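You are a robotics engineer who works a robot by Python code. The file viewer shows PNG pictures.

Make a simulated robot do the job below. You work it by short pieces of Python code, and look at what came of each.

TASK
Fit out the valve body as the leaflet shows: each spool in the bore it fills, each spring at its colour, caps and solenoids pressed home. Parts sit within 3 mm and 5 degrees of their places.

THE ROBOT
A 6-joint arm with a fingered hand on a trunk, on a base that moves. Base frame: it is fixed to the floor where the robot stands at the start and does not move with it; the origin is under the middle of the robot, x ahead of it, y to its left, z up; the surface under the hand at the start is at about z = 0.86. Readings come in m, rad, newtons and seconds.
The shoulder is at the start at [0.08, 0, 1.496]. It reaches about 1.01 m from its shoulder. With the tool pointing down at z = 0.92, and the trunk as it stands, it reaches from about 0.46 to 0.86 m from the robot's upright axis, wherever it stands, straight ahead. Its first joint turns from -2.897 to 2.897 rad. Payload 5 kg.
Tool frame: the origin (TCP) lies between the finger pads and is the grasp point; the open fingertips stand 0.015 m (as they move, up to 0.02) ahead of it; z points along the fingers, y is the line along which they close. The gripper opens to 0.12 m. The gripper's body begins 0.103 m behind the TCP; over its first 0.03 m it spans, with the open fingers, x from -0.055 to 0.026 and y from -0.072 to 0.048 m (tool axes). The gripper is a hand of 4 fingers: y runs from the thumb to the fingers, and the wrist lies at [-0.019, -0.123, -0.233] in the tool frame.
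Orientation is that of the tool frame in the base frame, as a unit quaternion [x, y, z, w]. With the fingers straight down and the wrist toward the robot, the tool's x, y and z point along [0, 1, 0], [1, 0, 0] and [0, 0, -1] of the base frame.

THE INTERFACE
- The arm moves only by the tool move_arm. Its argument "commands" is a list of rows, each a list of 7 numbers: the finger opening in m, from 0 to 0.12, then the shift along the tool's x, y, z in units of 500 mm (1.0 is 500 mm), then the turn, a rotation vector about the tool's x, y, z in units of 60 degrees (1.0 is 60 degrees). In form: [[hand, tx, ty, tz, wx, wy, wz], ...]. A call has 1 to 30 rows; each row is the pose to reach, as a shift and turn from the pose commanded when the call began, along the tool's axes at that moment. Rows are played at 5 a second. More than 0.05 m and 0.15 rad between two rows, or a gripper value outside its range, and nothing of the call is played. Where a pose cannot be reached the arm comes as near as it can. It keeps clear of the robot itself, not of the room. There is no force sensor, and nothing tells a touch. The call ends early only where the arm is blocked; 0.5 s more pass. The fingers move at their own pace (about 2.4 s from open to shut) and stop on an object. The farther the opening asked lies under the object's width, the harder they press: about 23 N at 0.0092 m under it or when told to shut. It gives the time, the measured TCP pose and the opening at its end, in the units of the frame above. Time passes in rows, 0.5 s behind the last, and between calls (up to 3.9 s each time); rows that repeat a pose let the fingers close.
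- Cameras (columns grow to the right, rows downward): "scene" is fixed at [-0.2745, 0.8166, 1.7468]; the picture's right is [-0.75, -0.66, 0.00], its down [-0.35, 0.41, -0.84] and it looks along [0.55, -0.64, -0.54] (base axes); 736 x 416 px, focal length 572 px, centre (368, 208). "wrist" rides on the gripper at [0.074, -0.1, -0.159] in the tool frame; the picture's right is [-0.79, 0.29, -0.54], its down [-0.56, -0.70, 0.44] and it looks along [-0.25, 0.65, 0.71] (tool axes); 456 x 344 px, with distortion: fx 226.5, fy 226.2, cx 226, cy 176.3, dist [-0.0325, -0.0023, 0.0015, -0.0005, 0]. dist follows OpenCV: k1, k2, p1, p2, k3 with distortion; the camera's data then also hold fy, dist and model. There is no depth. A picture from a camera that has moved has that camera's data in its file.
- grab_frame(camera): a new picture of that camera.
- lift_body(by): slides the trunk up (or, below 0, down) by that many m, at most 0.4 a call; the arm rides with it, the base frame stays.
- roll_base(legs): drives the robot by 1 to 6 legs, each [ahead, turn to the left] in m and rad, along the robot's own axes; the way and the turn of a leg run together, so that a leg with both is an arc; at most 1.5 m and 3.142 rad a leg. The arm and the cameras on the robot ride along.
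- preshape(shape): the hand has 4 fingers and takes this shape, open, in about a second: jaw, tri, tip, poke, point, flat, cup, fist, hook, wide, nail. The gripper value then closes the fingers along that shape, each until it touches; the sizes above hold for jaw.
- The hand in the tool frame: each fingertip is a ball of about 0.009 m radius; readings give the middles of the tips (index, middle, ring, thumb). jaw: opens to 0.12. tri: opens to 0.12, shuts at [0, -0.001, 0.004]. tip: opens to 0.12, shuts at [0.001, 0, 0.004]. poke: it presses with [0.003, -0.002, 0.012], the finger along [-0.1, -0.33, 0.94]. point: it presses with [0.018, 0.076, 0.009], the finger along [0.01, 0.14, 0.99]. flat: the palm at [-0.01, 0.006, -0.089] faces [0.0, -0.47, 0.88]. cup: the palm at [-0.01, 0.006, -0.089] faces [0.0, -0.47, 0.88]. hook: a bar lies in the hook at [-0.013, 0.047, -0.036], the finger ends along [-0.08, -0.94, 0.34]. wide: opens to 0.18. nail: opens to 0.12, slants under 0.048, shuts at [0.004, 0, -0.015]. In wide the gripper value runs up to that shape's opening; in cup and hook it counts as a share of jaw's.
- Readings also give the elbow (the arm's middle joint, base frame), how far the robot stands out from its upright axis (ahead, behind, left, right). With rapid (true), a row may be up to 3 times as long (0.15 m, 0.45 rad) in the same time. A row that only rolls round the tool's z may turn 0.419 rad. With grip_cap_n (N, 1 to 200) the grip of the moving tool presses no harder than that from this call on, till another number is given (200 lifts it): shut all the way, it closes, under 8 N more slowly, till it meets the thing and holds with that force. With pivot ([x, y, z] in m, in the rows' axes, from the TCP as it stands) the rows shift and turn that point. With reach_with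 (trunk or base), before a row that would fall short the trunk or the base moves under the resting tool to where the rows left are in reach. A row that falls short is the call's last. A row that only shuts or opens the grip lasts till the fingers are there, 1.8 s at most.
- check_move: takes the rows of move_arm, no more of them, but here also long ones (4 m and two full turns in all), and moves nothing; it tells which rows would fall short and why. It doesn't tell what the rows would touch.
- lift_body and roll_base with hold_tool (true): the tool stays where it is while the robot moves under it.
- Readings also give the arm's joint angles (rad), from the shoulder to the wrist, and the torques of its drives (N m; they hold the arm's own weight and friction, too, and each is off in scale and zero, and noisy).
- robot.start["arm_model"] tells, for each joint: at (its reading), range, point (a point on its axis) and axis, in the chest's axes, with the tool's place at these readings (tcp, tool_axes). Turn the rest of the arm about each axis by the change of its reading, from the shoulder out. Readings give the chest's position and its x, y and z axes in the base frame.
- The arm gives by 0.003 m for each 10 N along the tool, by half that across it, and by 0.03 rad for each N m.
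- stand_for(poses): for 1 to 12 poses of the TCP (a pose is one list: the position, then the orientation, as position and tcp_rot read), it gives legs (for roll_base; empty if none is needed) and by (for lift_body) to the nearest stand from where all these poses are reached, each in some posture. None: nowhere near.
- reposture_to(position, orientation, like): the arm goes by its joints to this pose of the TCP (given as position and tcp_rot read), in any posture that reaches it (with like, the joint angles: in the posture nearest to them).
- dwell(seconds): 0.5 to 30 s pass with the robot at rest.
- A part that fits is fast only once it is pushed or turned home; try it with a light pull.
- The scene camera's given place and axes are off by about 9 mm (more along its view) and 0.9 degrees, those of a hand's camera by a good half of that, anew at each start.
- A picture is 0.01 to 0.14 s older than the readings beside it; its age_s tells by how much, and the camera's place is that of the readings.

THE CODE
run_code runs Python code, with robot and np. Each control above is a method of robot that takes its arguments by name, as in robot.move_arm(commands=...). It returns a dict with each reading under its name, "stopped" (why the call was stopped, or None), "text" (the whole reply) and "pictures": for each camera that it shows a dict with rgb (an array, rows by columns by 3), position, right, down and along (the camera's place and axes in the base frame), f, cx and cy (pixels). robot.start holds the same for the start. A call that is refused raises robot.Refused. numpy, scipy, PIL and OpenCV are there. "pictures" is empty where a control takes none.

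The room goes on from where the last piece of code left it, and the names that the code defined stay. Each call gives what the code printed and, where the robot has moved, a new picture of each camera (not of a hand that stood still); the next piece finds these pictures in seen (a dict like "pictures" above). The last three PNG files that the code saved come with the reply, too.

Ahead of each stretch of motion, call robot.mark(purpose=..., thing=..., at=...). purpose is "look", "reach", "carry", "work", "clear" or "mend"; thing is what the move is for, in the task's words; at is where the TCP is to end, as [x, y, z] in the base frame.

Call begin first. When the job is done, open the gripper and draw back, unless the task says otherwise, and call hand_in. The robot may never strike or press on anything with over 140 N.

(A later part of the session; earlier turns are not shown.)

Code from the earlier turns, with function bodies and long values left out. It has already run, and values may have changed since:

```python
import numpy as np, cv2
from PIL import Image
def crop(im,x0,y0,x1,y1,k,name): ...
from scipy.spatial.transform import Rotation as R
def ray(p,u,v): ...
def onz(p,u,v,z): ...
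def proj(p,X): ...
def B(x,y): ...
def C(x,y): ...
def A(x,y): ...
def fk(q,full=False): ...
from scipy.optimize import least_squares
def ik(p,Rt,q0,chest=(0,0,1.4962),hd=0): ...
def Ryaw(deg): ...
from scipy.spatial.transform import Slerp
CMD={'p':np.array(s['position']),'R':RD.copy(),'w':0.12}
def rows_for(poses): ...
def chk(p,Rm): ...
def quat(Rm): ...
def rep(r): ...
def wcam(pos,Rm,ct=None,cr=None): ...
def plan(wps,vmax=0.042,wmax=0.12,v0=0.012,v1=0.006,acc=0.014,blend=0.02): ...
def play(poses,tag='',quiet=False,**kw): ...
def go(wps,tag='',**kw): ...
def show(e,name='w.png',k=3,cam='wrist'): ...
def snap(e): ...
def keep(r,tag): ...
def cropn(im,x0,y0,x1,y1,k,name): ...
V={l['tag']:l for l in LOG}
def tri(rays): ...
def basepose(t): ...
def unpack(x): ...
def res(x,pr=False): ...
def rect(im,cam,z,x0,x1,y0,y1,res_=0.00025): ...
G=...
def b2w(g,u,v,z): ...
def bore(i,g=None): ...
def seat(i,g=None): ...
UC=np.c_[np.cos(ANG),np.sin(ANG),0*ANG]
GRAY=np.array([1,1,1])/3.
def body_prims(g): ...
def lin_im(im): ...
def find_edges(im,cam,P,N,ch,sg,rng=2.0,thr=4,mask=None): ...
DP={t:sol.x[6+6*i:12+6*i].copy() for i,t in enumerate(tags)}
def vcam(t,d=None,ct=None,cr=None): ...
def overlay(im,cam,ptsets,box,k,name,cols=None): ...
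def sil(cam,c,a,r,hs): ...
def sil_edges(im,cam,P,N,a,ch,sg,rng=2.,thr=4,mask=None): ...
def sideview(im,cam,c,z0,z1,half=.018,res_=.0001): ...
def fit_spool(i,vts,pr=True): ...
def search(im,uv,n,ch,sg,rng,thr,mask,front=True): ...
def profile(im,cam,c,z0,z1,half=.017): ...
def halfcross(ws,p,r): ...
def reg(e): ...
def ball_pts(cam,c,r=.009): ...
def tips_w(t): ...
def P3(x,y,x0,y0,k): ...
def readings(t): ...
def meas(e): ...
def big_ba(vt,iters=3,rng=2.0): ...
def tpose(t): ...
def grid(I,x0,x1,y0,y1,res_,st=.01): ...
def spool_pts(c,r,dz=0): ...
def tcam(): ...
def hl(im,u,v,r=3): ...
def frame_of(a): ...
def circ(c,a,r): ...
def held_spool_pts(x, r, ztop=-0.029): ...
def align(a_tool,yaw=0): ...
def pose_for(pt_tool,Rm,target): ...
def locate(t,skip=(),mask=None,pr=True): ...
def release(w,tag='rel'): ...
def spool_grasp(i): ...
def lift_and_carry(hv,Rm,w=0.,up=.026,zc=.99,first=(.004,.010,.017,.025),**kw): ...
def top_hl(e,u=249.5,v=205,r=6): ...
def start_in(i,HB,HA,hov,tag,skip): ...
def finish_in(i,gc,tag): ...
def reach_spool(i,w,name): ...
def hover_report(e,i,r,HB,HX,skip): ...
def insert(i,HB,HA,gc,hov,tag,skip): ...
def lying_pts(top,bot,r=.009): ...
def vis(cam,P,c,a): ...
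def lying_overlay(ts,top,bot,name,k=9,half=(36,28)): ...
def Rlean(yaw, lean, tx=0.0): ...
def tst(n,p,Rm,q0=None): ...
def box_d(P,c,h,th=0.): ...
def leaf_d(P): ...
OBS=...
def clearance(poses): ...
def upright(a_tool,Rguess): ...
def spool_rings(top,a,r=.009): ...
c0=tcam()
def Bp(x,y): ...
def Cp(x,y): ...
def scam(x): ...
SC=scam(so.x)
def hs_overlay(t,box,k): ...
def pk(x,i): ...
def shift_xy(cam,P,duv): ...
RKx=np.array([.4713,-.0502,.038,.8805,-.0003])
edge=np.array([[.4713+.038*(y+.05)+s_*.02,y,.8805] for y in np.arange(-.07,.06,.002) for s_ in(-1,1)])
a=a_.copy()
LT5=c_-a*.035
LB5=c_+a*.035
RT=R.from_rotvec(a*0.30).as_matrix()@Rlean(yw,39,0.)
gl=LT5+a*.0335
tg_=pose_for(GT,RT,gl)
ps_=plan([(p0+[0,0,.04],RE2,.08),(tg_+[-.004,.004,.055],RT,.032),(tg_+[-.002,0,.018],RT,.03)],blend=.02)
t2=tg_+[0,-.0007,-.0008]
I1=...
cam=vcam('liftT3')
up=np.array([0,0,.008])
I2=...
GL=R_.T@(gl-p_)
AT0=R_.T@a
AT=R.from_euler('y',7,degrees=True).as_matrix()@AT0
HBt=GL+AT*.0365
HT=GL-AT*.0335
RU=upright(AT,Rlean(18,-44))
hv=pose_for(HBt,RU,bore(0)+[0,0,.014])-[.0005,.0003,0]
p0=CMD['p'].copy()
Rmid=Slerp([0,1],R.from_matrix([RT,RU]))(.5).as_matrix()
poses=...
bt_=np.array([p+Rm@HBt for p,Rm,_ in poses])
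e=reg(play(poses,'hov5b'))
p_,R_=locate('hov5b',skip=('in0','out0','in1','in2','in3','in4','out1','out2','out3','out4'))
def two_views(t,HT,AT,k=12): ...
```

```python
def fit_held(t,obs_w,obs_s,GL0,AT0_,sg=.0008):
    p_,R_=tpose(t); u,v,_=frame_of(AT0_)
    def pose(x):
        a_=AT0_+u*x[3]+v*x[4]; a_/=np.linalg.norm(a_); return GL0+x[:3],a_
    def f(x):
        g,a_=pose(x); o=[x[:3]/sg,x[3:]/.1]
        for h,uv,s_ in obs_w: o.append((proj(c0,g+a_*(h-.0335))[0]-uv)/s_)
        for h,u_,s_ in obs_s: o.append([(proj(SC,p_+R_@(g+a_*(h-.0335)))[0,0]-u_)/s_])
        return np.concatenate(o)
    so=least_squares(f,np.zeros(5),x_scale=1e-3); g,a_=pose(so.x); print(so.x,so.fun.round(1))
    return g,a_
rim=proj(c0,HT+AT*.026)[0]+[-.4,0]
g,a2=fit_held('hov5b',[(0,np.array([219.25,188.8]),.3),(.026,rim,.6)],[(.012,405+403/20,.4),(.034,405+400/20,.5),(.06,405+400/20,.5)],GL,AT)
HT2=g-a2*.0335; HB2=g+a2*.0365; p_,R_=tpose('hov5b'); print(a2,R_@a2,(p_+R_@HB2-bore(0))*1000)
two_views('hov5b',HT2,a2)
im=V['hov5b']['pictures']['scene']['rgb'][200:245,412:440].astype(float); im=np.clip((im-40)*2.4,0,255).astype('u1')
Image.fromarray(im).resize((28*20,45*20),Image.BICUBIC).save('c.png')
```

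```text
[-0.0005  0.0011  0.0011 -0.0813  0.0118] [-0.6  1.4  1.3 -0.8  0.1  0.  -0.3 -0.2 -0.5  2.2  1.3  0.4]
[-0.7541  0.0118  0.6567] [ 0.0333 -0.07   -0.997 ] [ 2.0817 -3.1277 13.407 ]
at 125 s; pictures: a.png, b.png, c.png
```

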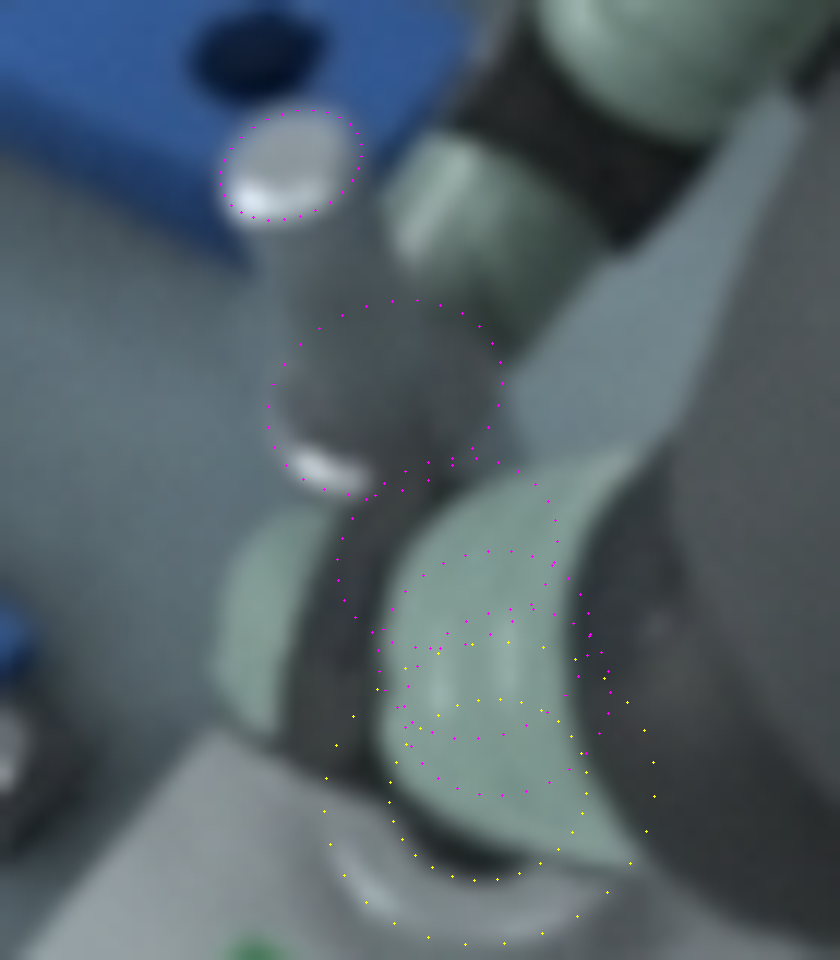

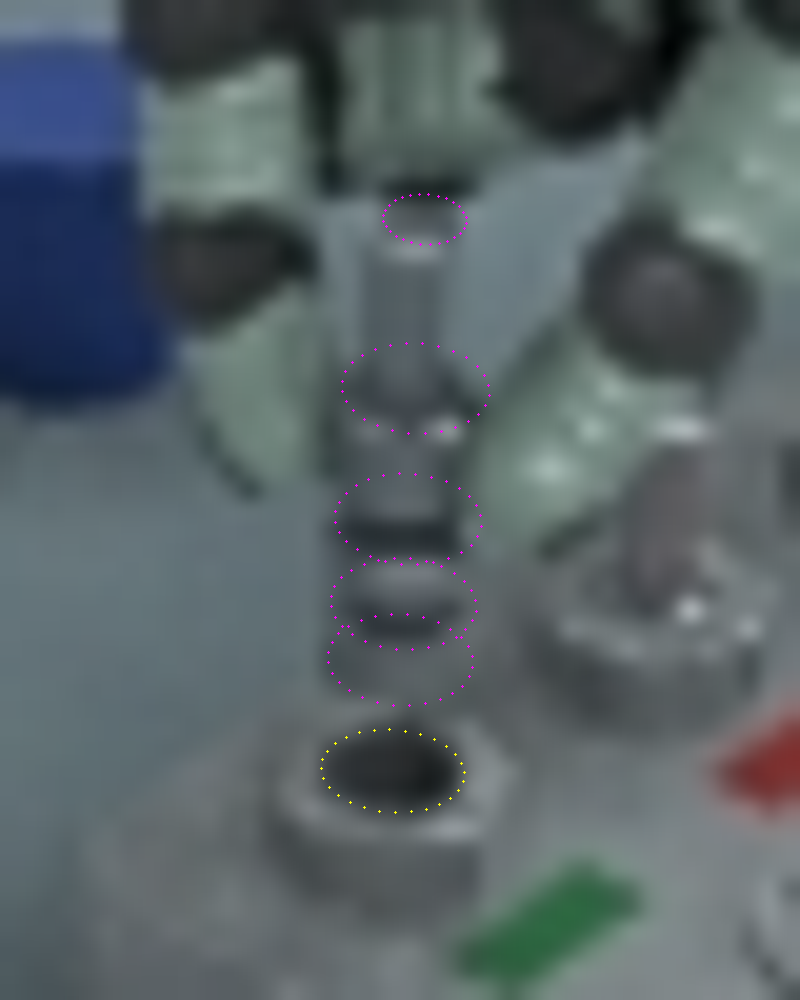

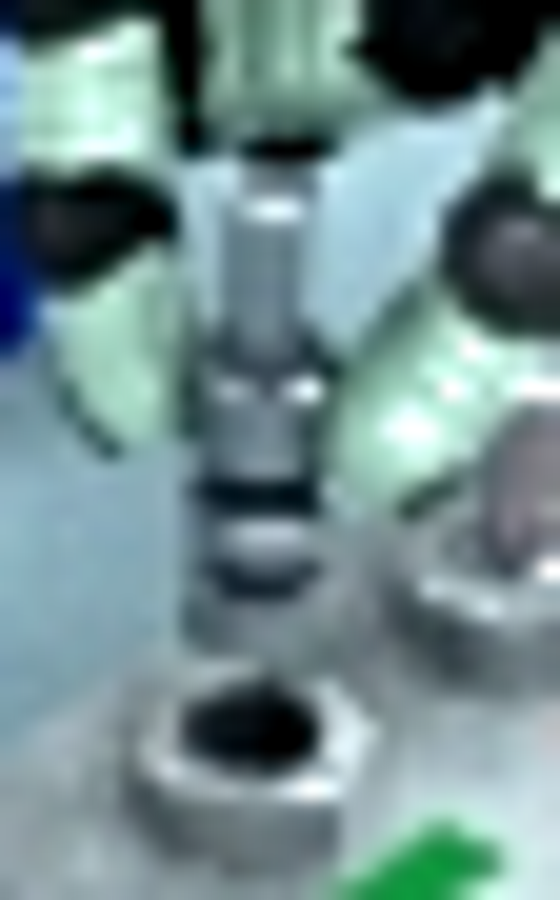

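```python
RU=upright(a2,CMD['R']); off=np.array([.0005,-.0005,.0002]); t0=pose_for(HB2,RU,bore(0))-off
e=reg(go([(t0+[0,0,.0025],RU,0.)],'hov5c',v0=.005,acc=.003,v1=.002))
p_,R_=locate('hov5c',skip=('in0','out0','in1','in2','in3','in4','out1','out2','out3','out4'))
print('bottom - bore',(p_+R_@HB2-bore(0))*1000,e['fingertips'])
two_views('hov5c',HT2,a2)
```

```text
t 126.5 stopped None pos [0.3826, -0.155, 0.9579] err mm [ 0.8  0.4 -0.3] rot err deg [-0.3  -0.02  0.08] w 0.0166
located hov5c dp [ 0.53  0.52 -0.23] rot [-0.22  0.06  0.09] vs reading [ 0.02  0.18 -0.3 ] [ 0.02  0.01 -0.04] 109 0.22
bottom - bore [-0.013   0.8737  2.0623] [[0.0021, 0.0157, 0.0038], [-0.0111, -0.0016, -0.0688], [-0.0327, -0.0047, -0.0785], [-0.0004, -0.0162, 0.0028]]
at 126 s; pictures: scene, wrist, a.png, b.png
```

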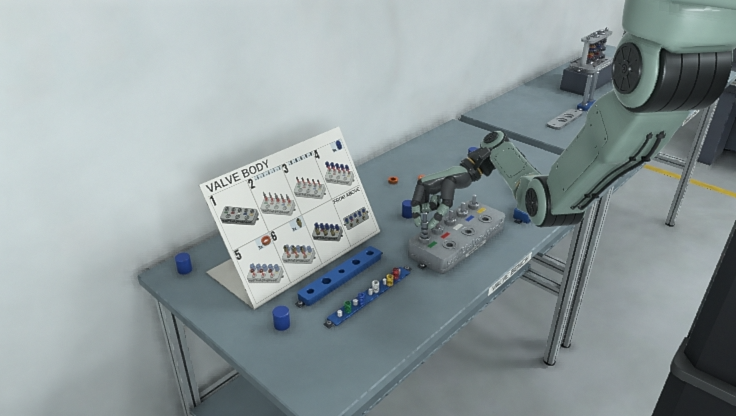

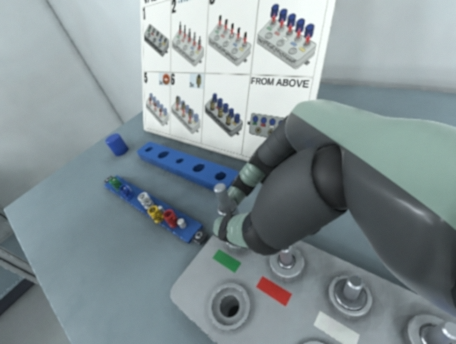

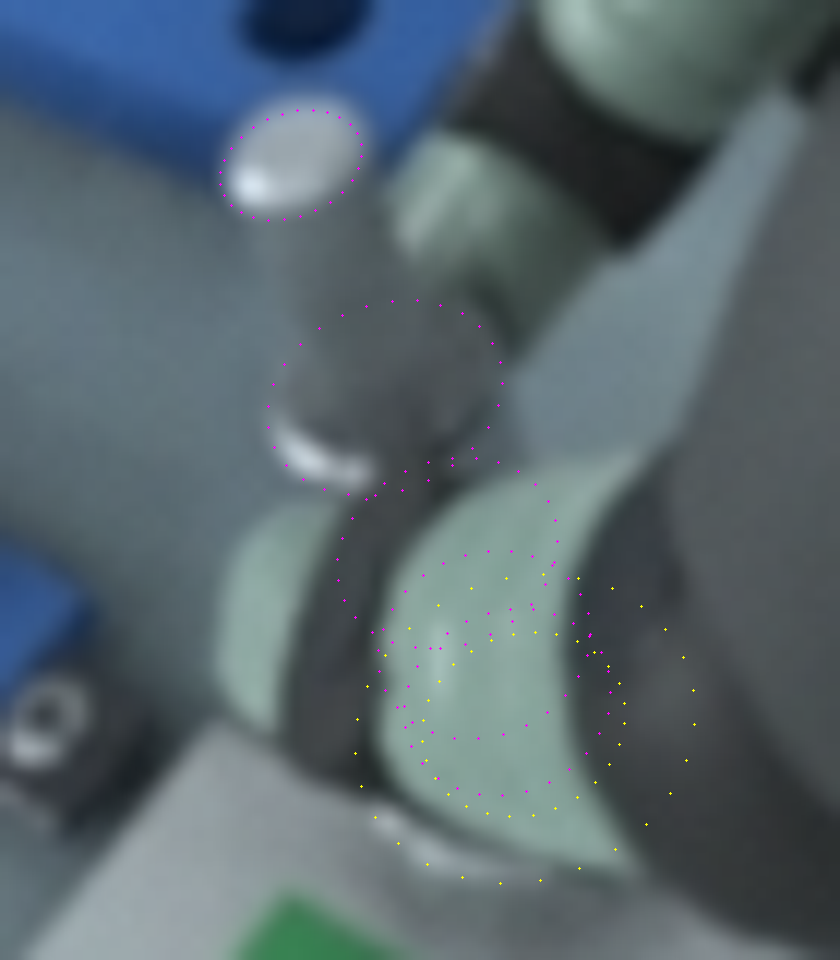

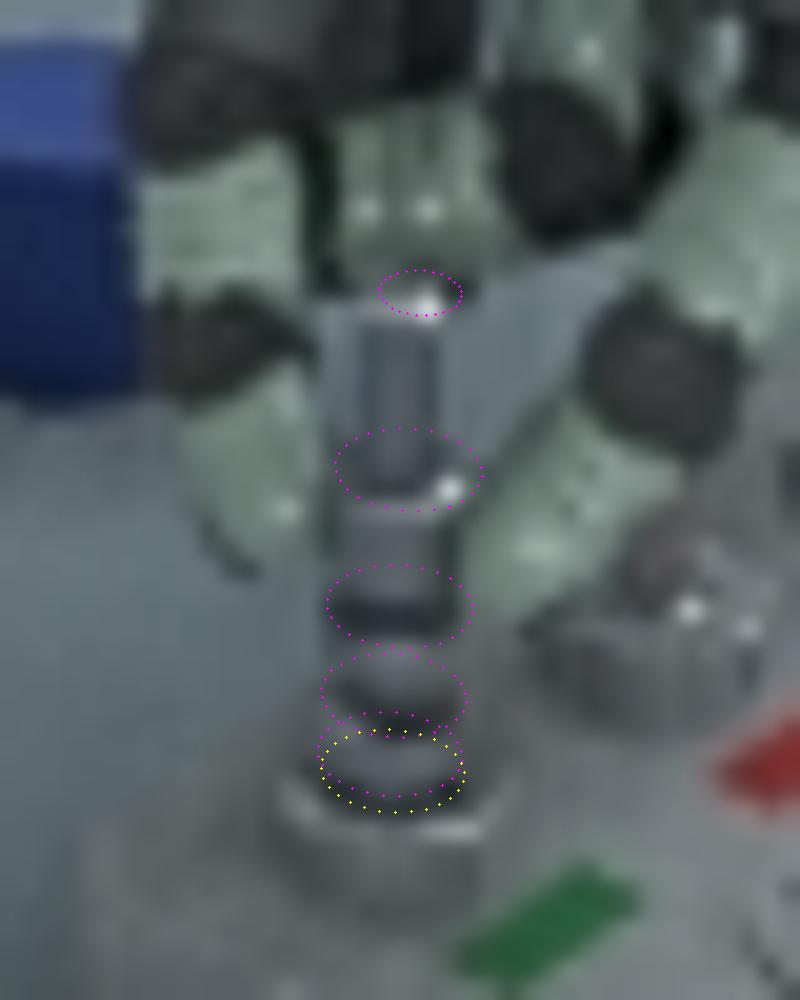

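```python
t1=t0+[-.0002,-.0006,0]
e=reg(play([(t1+[0,0,dz],RU,0.) for dz in(.001,-.0005,-.002,-.004,-.0065)],'ins5a'))
p_,R_=locate('ins5a',skip=('in0','out0','in1','in2','in3','in4','out1','out2','out3','out4'))
print('bottom - bore',(p_+R_@HB2-bore(0))*1000,e['fingertips'],V['hov5c']['joint torques'],e['joint torques'])
two_views('ins5a',HT2,a2,9)
```

```text
t 127.9 stopped None pos [0.3829, -0.156, 0.9496] err mm [1.3 0.  0.4] rot err deg [-0.3  -0.02  0.08] w 0.0166
located ins5a dp [0.88 0.61 0.55] rot [-0.28  0.06  0.08] vs reading [ 0.64 -0.29 -0.08] [ 0.    0.01 -0.  ] 107 0.22
bottom - bore [ 0.1438  0.3191 -6.1612] [[0.0021, 0.0157, 0.0038], [-0.0111, -0.0016, -0.0688], [-0.0327, -0.0047, -0.0785], [-0.0004, -0.0162, 0.0028]] [-1.64, 22.59, 0.1, 9.16, 2.08, -0.42, -0.45] [-1.49, 22.44, -0.21, 9.05, 2.08, -0.45, -0.45]
at 128 s; pictures: scene, wrist, a.png, b.png
```

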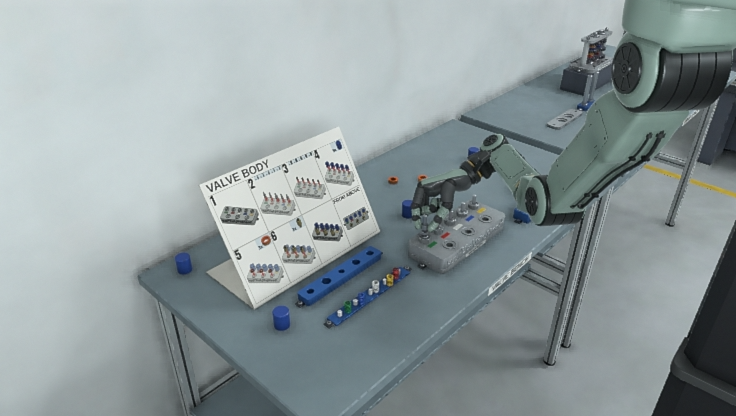

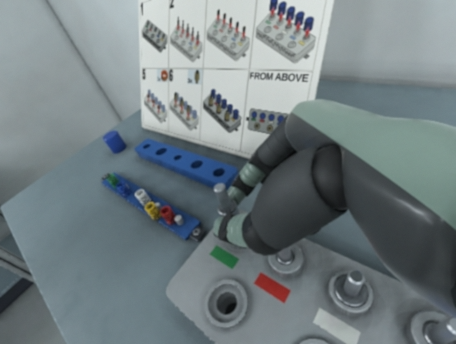

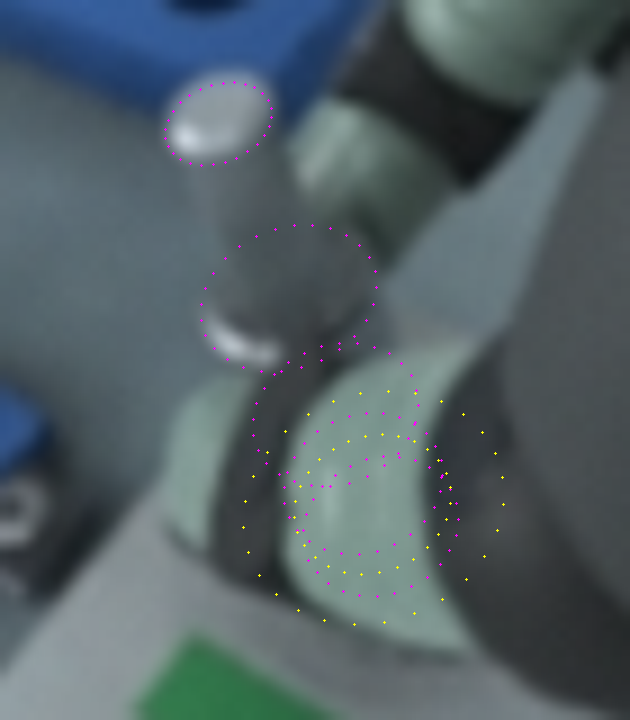

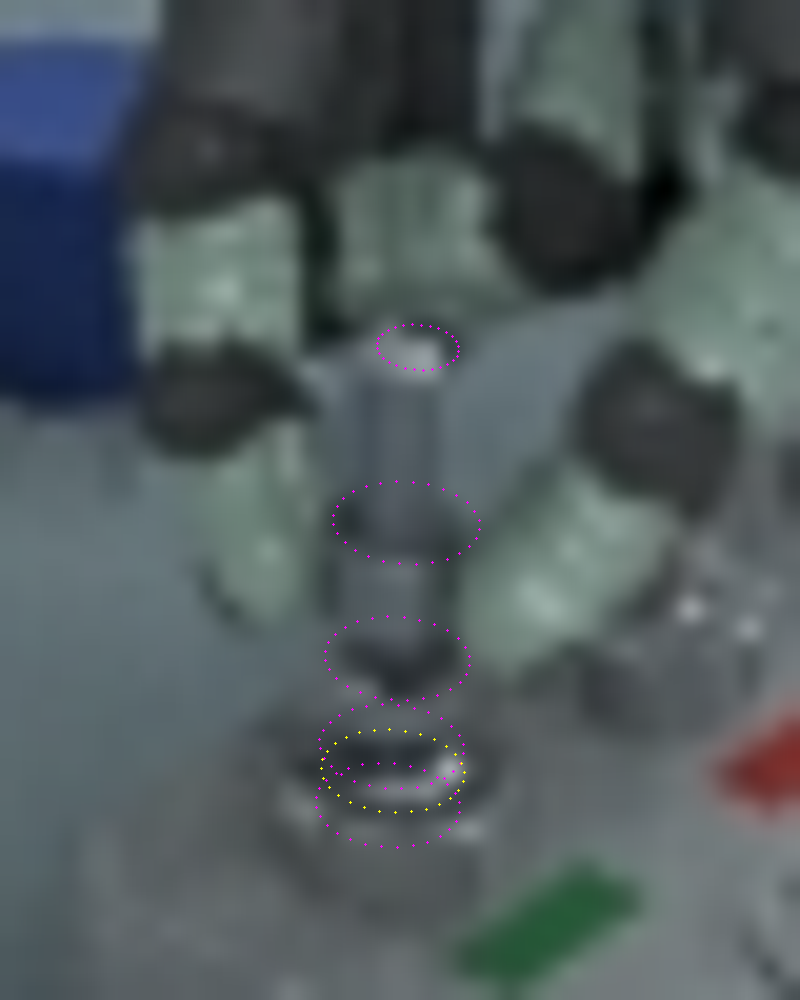

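```python
print(clearance([(t1+[0,0,-.021],RU,0)]))
e=reg(play([(t1+[0,0,dz],RU,0.) for dz in(-.009,-.013,-.017,-.020,-.021)],'ins5b'))
print(e['fingertips'],e['joint torques'])
robot.mark(purpose='clear',thing='18 mm spool',at=(CMD['p']+[0,0,.045]).tolist())
e=reg(release(.032,'rel5'))
cropn(e['pictures']['wrist']['rgb'],195,175,265,255,9,'a.png')
cropn(e['pictures']['scene']['rgb'],400,185,490,255,12,'b.png')
```

```text
{'table': (65, 0, 6), 'body': (24, 0, 12), 'stems': (5, 0, 8), 'rack': (122, 0, 7), 'springs': (117, 0, 7), 'leaflet': (117, 0, 6), 'capA': (93, 0, 6)}
t 129.1 stopped None pos [0.3817, -0.1558, 0.9361] err mm [0.1 0.2 1.4] rot err deg [-0.3  -0.02  0.08] w 0.0167
[[0.0021, 0.0157, 0.0038], [-0.0111, -0.0016, -0.0688], [-0.0327, -0.0047, -0.0785], [-0.0004, -0.0162, 0.0028]] [-1.64, 21.69, -0.05, 9.51, 2.02, -0.47, -0.43]
at 131 s; pictures: scene, wrist, a.png, b.png
```

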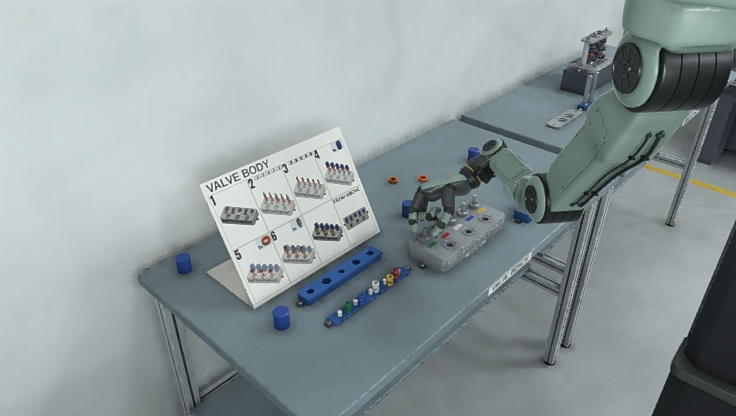

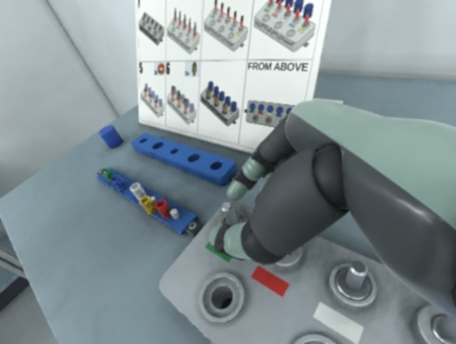

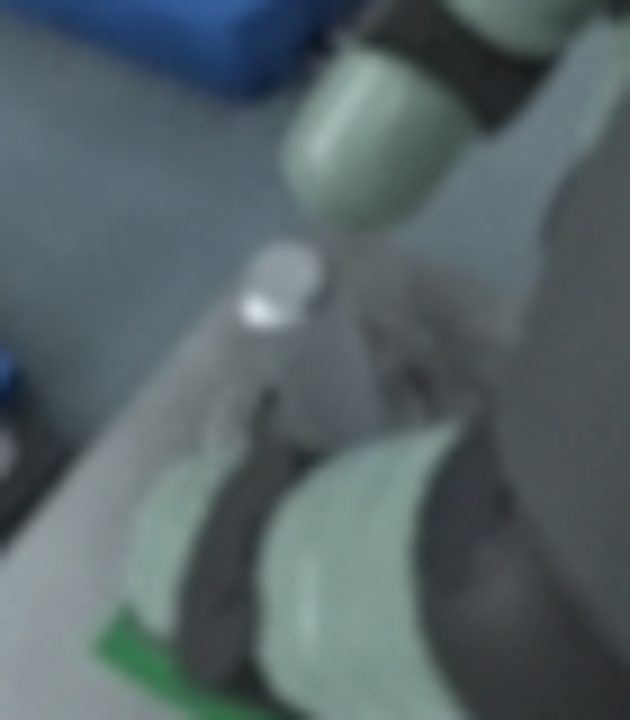

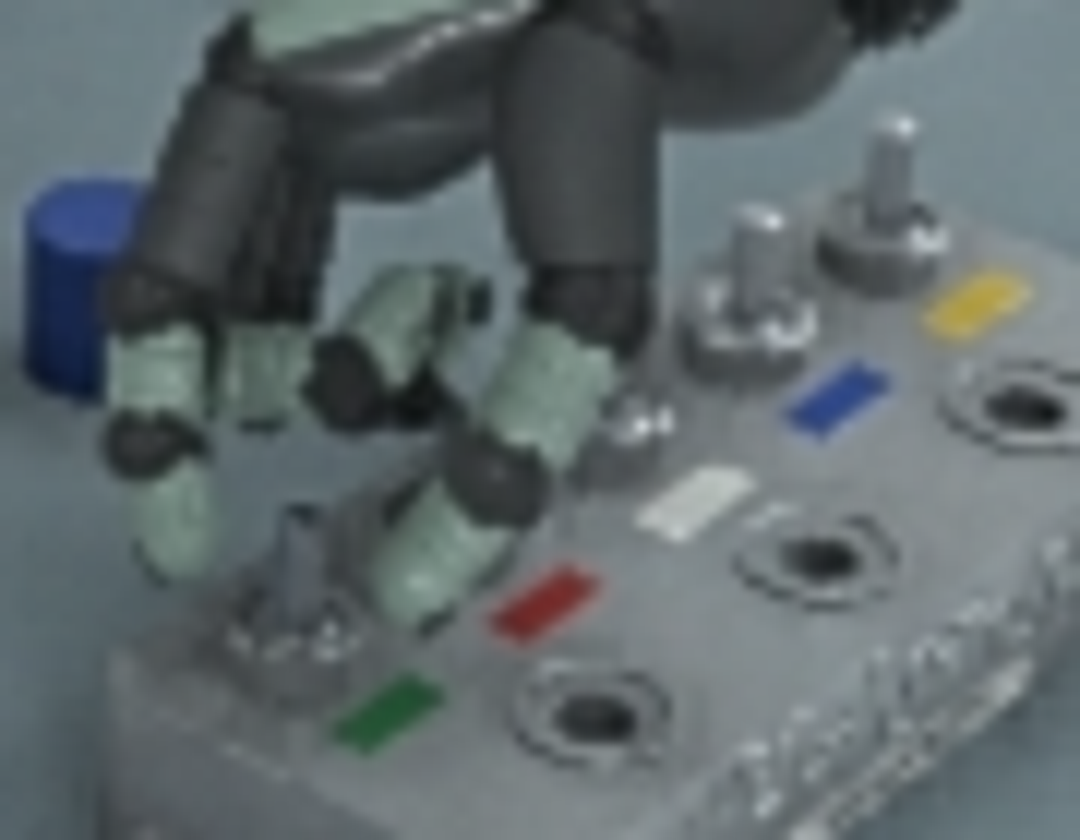

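```python
for t in['grip5','grip4','grip3','grip2','grip1']:
    if t not in DP: DP[t]=meas(V[t])[0]
box=(.355,.405,-.06,.145)
ims=[grid(rect(V[t]['pictures']['wrist']['rgb'],vcam(t),.8905,*box,.00015),*box,.00015) for t in['pre5','lift4','pre3','pre2']]
Image.fromarray(np.vstack(ims)).save('a.png')
ims=[grid(rect(V[t]['pictures']['wrist']['rgb'],vcam(t),.8905,*box,.00015),*box,.00015) for t in['look2','preE','setE2','preT3']]
Image.fromarray(np.vstack(ims)).save('b.png')
cropn(V['preT3']['pictures']['wrist']['rgb'],0,170,230,344,6,'c.png')
```

```text
at 131 s; pictures: a.png, b.png, c.png
```

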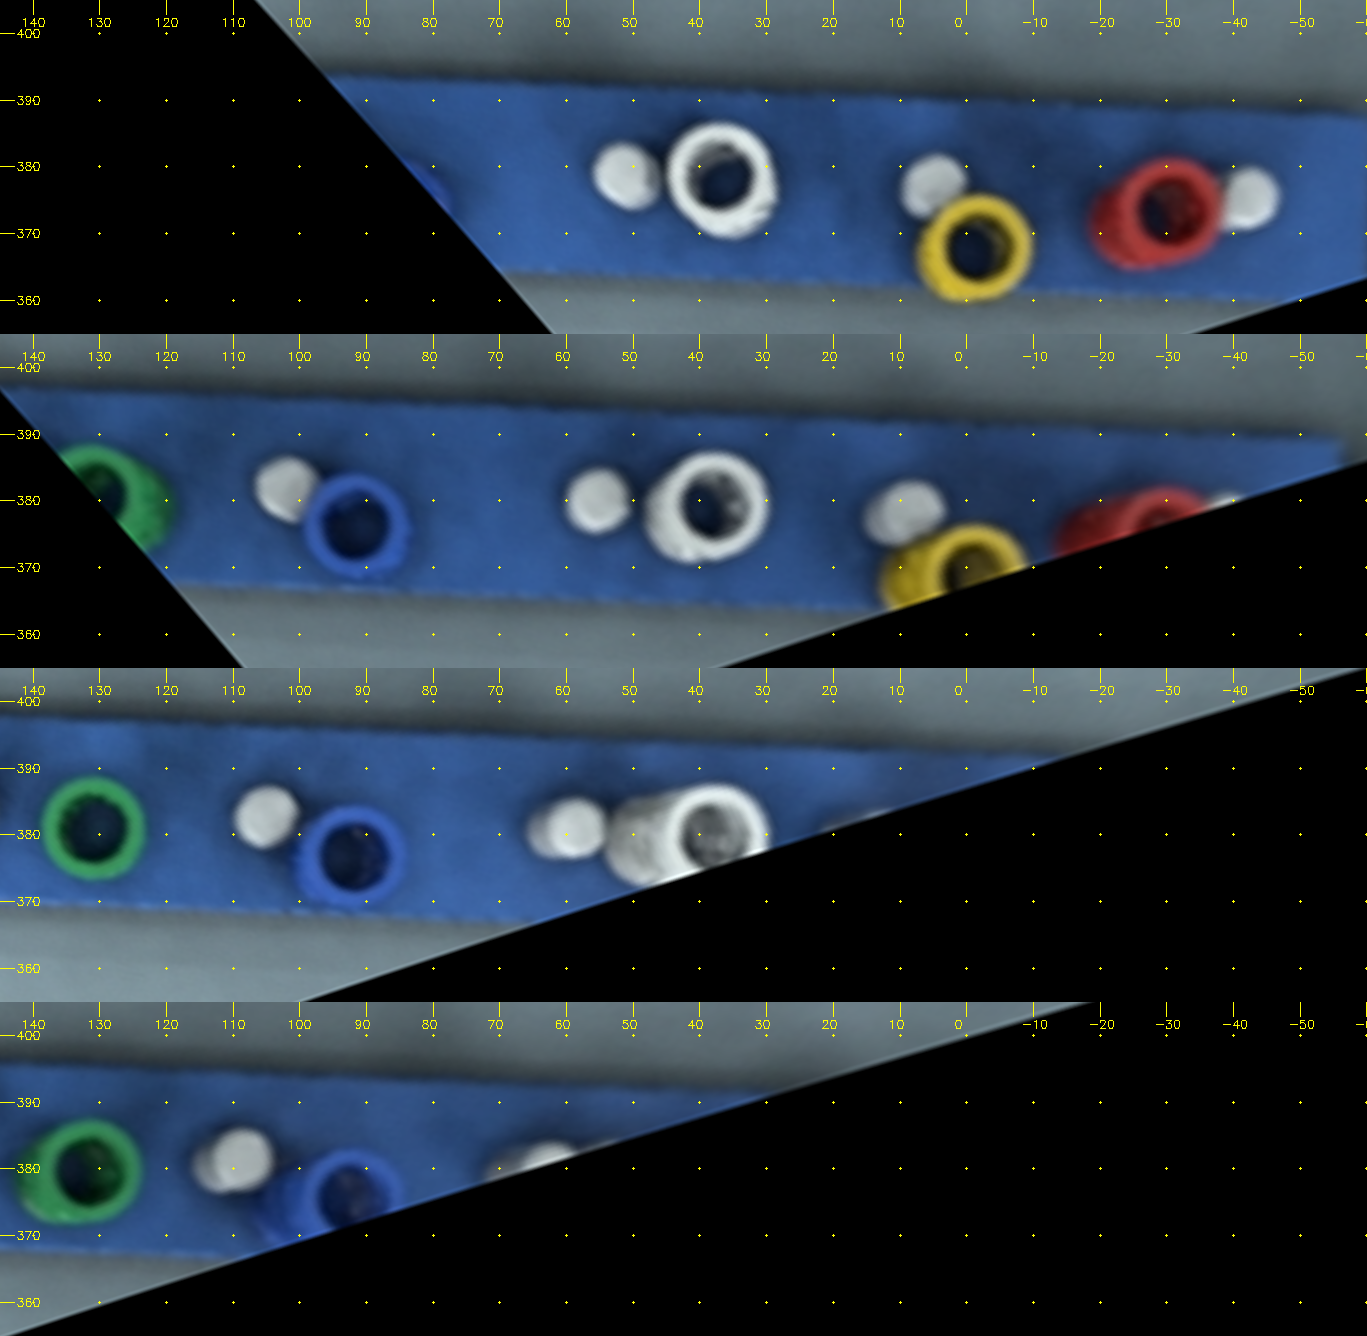

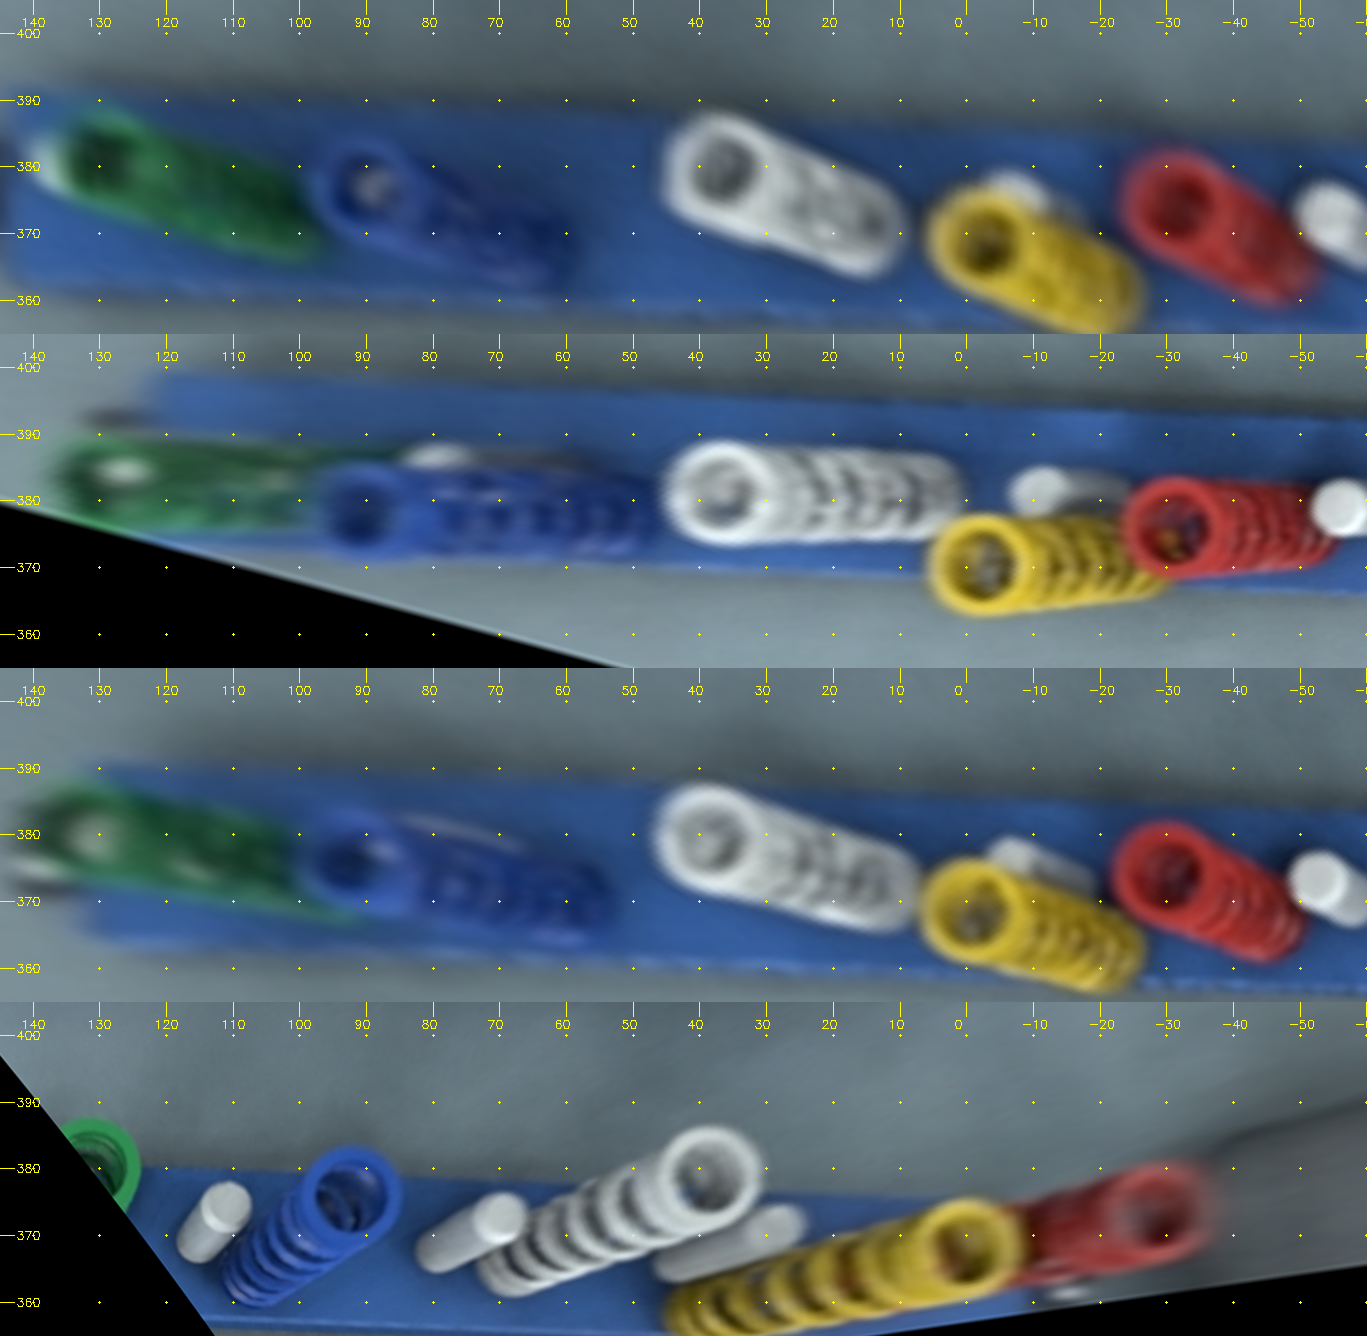

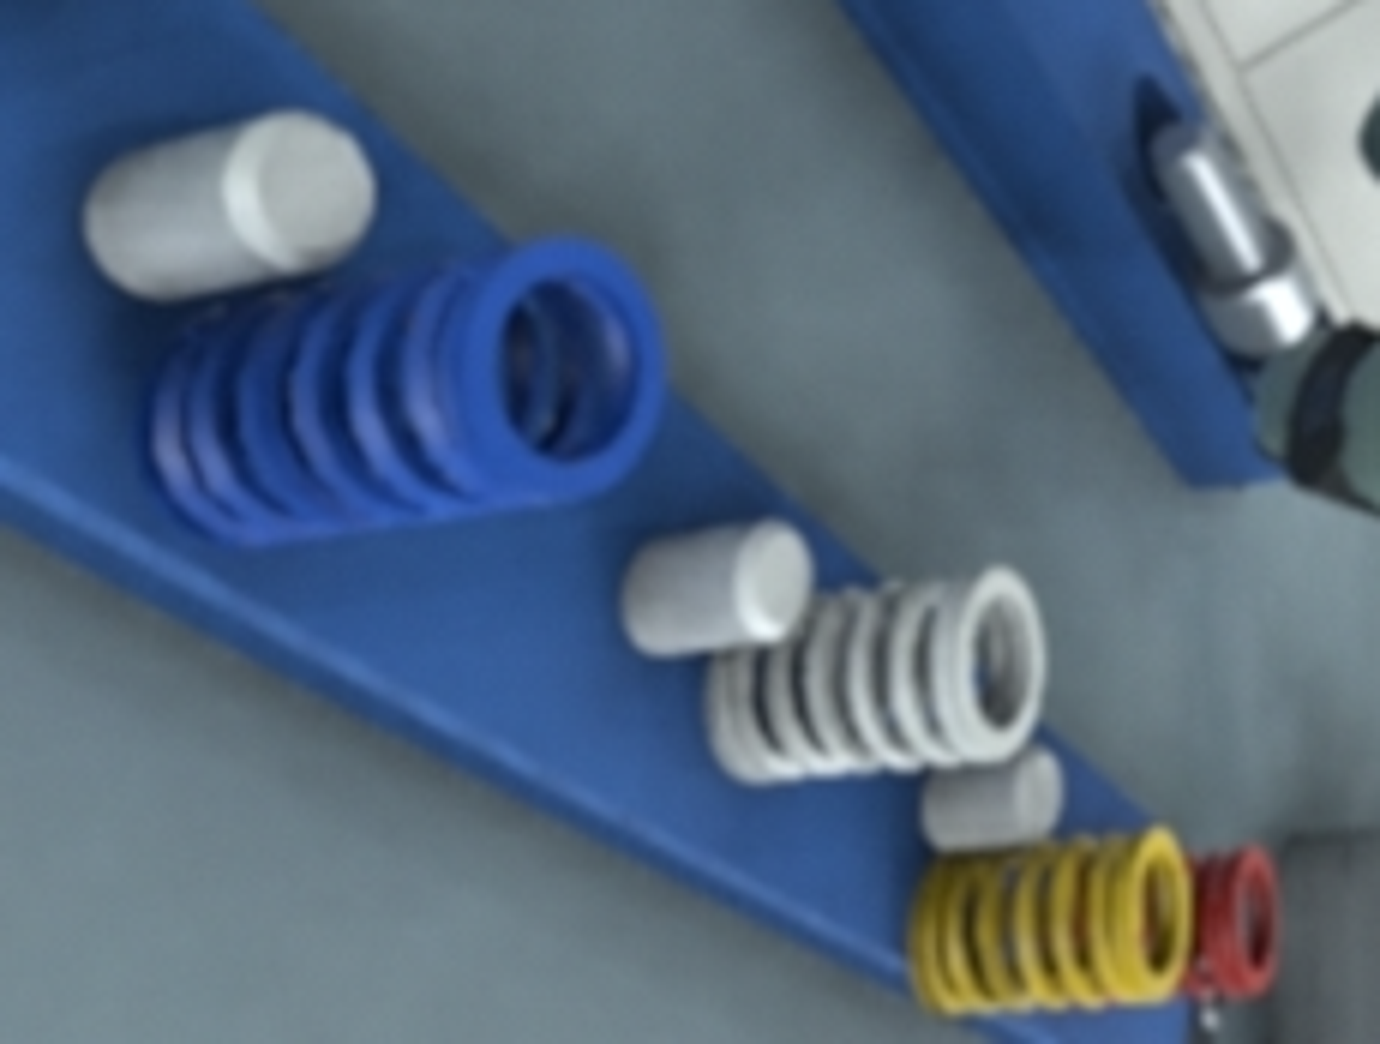

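```python
SPR={'red':np.array([.3738,-.0305]),'yellow':np.array([.3683,-.0018]),'white':np.array([.3792,.0372]),'blue':np.array([.3760,.0917]),'green':np.array([.3805,.1312])}
ZS=.890; GC=np.array([.0010,-.0014,.004]); BIAS=np.array([.0004,.0003,-.0003])
def Rg(yaw): return align([0,.04,1.],yaw)
def spring_grasp(n,yaw): return pose_for(GC,Rg(yaw),np.r_[SPR[n],ZS-.007])-BIAS
for n,yw in[('red',0),('yellow',-30),('white',0),('blue',0),('green',0)]:
    print(n,[chk(spring_grasp(n,yw)+[0,0,dz],Rg(yw)).split('\n')[0][:90] for dz in(0,.1)])
tp=spring_grasp('red',0); p0=CMD['p'].copy()
ps_=plan([(p0+[0,0,.036],CMD['R'],.03),(np.array([.376,-.075,.972]),Slerp([0,1],R.from_matrix([CMD['R'],Rg(0)]))(.7).as_matrix(),.028),(tp+[0,0,.04],Rg(0),.028),(tp,Rg(0),.028)],blend=.018)
print(len(ps_),clearance(ps_))
```

```text
red ['every row is in reach', 'every row is in reach']
yellow ['every row is in reach', 'every row is in reach']
white ['every row is in reach', 'every row is in reach']
blue ['every row is in reach', 'every row is in reach']
green ['every row is in reach', 'every row is in reach']
13 {'table': (59, 12, 6), 'body': (34, 0, 6), 'stems': (12, 0, 12), 'rack': (53, 12, 6), 'springs': (26, 12, 11), 'leaflet': (122, 0, 6), 'capA': (98, 0, 6)}
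at 131 s; pictures: scene, wrist
```

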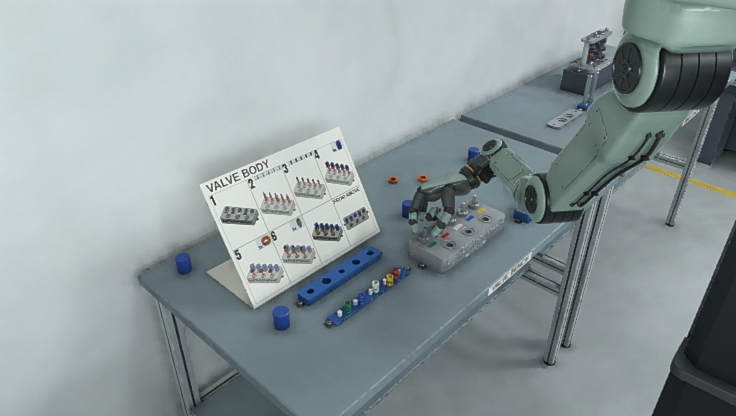

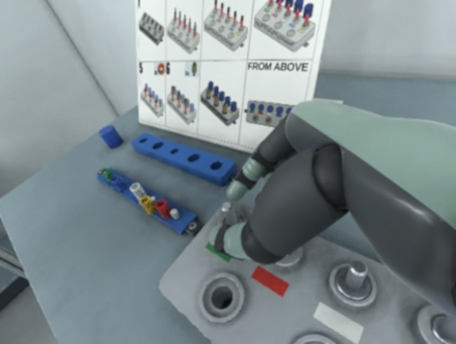

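```python
robot.mark(purpose='reach',thing='red spring',at=tp.tolist())
e=reg(play(ps_,'pre_red'))
def spring_pts(c,a=(0,0,-1.)):
    a=np.array(a,float); a/=np.linalg.norm(a); return [circ(c,a,.0075),circ(c,a,.0053),circ(c+a*.026,a,.0075)]
def pre_spring_view(t,n):
    DP[t]=meas(V[t])[0]; cam=vcam(t); print(V[t]['fingertips'],DP[t])
    overlay(V[t]['pictures']['wrist']['rgb'],cam,sum([spring_pts(np.r_[SPR[m],ZS]) for m in SPR],[]),(195,180,265,245),14,'a.png')
pre_spring_view('pre_red','red')
```

```text
t 133.9 stopped None pos [0.3753, -0.0314, 0.8867] err mm [ 0.3  0.4 -0.5] rot err deg [0.08 0.06 0.16] w 0.0284
[[0.0013, 0.0232, 0.0047], [-0.0111, -0.0041, -0.0558], [-0.0328, -0.0076, -0.0645], [0.0, -0.0244, 0.0039]] [-0.0005  0.0001 -0.0005  0.001   0.0001  0.0019]
at 134 s; pictures: scene, wrist, a.png
```

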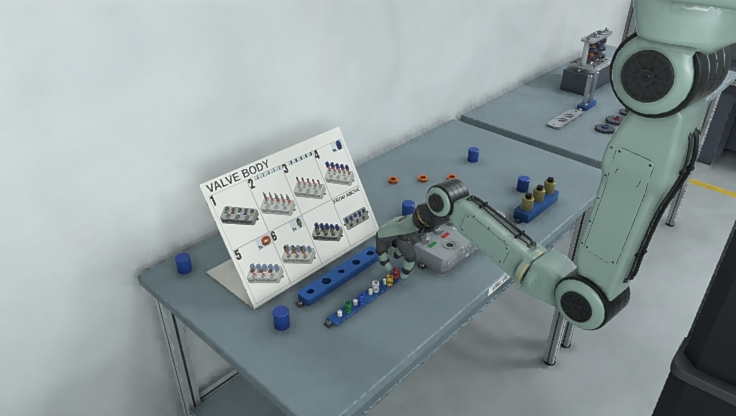

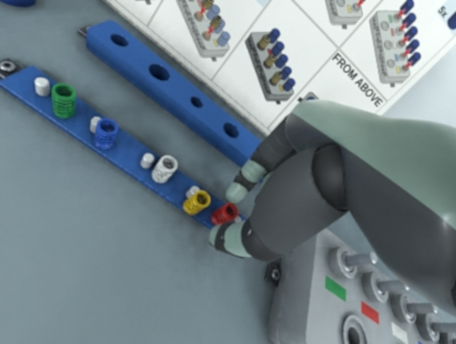

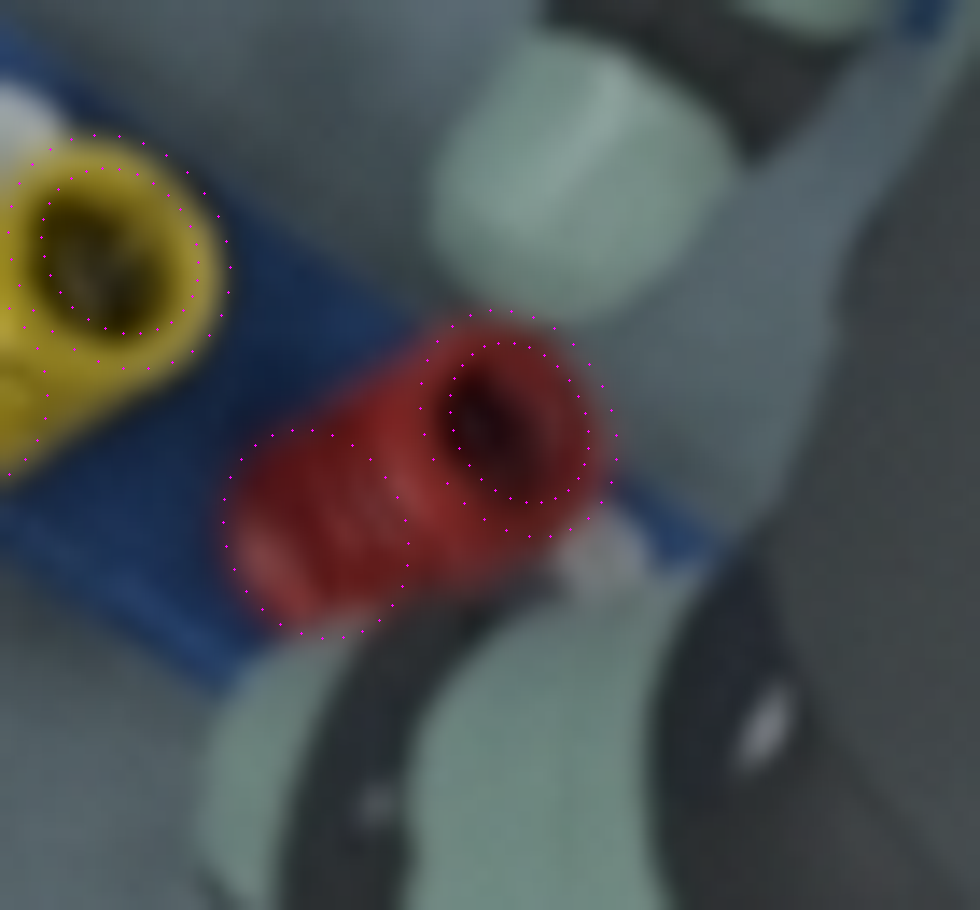

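```python
CHN={'red':np.array([1,-1,0.]),'yellow':np.array([.5,.5,-1]),'green':np.array([-1,1,0.]),'blue':np.array([-.5,-.5,1.]),'white':GRAY*1.0}
AN2=np.linspace(0,2*np.pi,48,endpoint=False)
def cyl_outline(cam,c,a,r,L,nside=8):
    """outline points (3D) and outward normals of a cylinder from c along a"""
    a=a/np.linalg.norm(a); v=cam['position']-c; v=v-a*(v@a); D=np.linalg.norm(v); v/=D; w=np.cross(a,v); t0=np.arccos(r/D)
    far=np.linspace(t0,2*np.pi-t0,20); near=np.linspace(-t0,t0,20); hs=np.linspace(.1,.9,nside)*L
    nf=np.outer(np.cos(far),v)+np.outer(np.sin(far),w); nn=np.outer(np.cos(near),v)+np.outer(np.sin(near),w)
    P=np.vstack([c+r*nf,c+r*nf[-1]+np.outer(hs,a),c+a*L+r*nn,c+r*nf[0]+np.outer(hs[::-1],a)])
    return P
def outline_edges(im,cam,P,ch,rng,thr,mask):
    uv=proj(cam,P); tv=np.roll(uv,-1,0)-np.roll(uv,1,0); n=np.c_[-tv[:,1],tv[:,0]]; n/=np.linalg.norm(n,axis=1)[:,None]+1e-12
    n*=np.sign(np.sum(n*(uv-uv.mean(0)),1))[:,None]
    return search(im,uv,n,ch,-1,rng,thr,mask)
def thumb_mask(e,grow=1):
    u,v=proj(c0,np.array(e['fingertips'][3]))[0]; m=np.zeros((344,456),np.uint8)
    poly=np.array([(u-12,v+3),(u-11,v-6),(u-4,v-11),(u+3,v-14),(u+12,v-16),(u+24,v-17),(252,200),(456,200),(456,344),(u,300),(u-10,v+14)])
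    cv2.fillPoly(m,[np.round(poly).astype(np.int32)],1); return cv2.dilate(m,np.ones((2*grow+1,2*grow+1),np.uint8))
def fit_cyl(e,ch,c,a,r,L,sc=(.002,.002,.0003),sa=.06,free_rL=False,mask=None,thr=5,box=(195,180,265,245),k=14,name='a.png',cam=None,extra=()):
    cam=cam or c0; im=e['pictures']['wrist']['rgb']; mask=thumb_mask(e) if mask is None else mask; a=np.array(a,float); a/=np.linalg.norm(a); u,v,_=frame_of(a)
    un=lambda x:(c+x[:3],(a+u*x[3]+v*x[4])/np.linalg.norm(a+u*x[3]+v*x[4]),r+x[5],L+x[6])
    x=np.zeros(7)
    for it in range(4):
        e_,n_,ok,b=outline_edges(im,cam,cyl_outline(cam,*un(x)),ch,3 if it<2 else 1.5,thr,mask)
        f=lambda x:np.r_[np.sum((proj(cam,cyl_outline(cam,*un(x))[ok])-e_[ok])*n_[ok],1)/.5,x[:3]/np.array(sc),x[3:5]/sa,x[5]/(.002 if free_rL else .0002),x[6]/(.004 if free_rL else .0002)]
        so=least_squares(f,x,loss='soft_l1',x_scale=1e-3); x=so.x
    c2,a2,r2,L2=un(x); print('fit top',(c2*1000).round(2),'axis',a2.round(3),'r,L',round(r2*1000,2),round(L2*1000,2),'n',ok.sum(),'rms px',(so.fun[:ok.sum()].std()*.5).round(2))
    if name:
        I=overlay(im,cam,[cyl_outline(cam,c2,a2,r2,L2)]+list(extra),box,k,None,cols=[(255,0,255)]+[(255,255,0)]*len(extra))
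        for uu,vv in e_[ok]: cv2.circle(I,(int((uu-box[0])*k),int((vv-box[1])*k)),2,(0,255,255),-1)
        Image.fromarray(I).save(name)
    return c2,a2,r2,L2
def in_tool(t,P): p_,R_=tpose(t); return R_.T@(np.array(P)-p_)
def down_tool(t): return tpose(t)[1].T@[0,0,-1.]
ct_=in_tool('pre_red',np.r_[SPR['red'],ZS]); print(ct_*1000,down_tool('pre_red'))
fit_cyl(e,CHN['red'],ct_,down_tool('pre_red'),.0075,.026,sa=.002,free_rL=True,name='a.png',k=10)
e=reg(play([(tp,Rg(0),0.)],'grip_red',grip_cap_n=6)); print(e['fingertips'])
fit_cyl(e,CHN['red'],ct_,down_tool('pre_red'),.0075,.026,name='b.png',k=10)
```

```text
[ 1.1813 -0.7706 -3.2558] [-0.001   0.0401  0.9992]
fit top [ 1.73 -1.97 -3.23] axis [-0.001  0.04   0.999] r,L 7.5 24.49 n 42 rms px 0.14
t 135.4 stopped None pos [0.3753, -0.0314, 0.8867] err mm [ 0.3  0.4 -0.5] rot err deg [ 0.08 -0.1   0.16] w 0.0121
[[0.0022, 0.0151, 0.0044], [-0.0111, -0.004, -0.0627], [-0.0337, -0.0084, -0.0706], [0.0005, -0.0148, 0.0024]]
fit top [ 1.48  0.01 -3.26] axis [-0.03   0.067  0.997] r,L 7.51 25.99 n 30 rms px 0.1
at 135 s; pictures: scene, wrist, a.png, b.png
```

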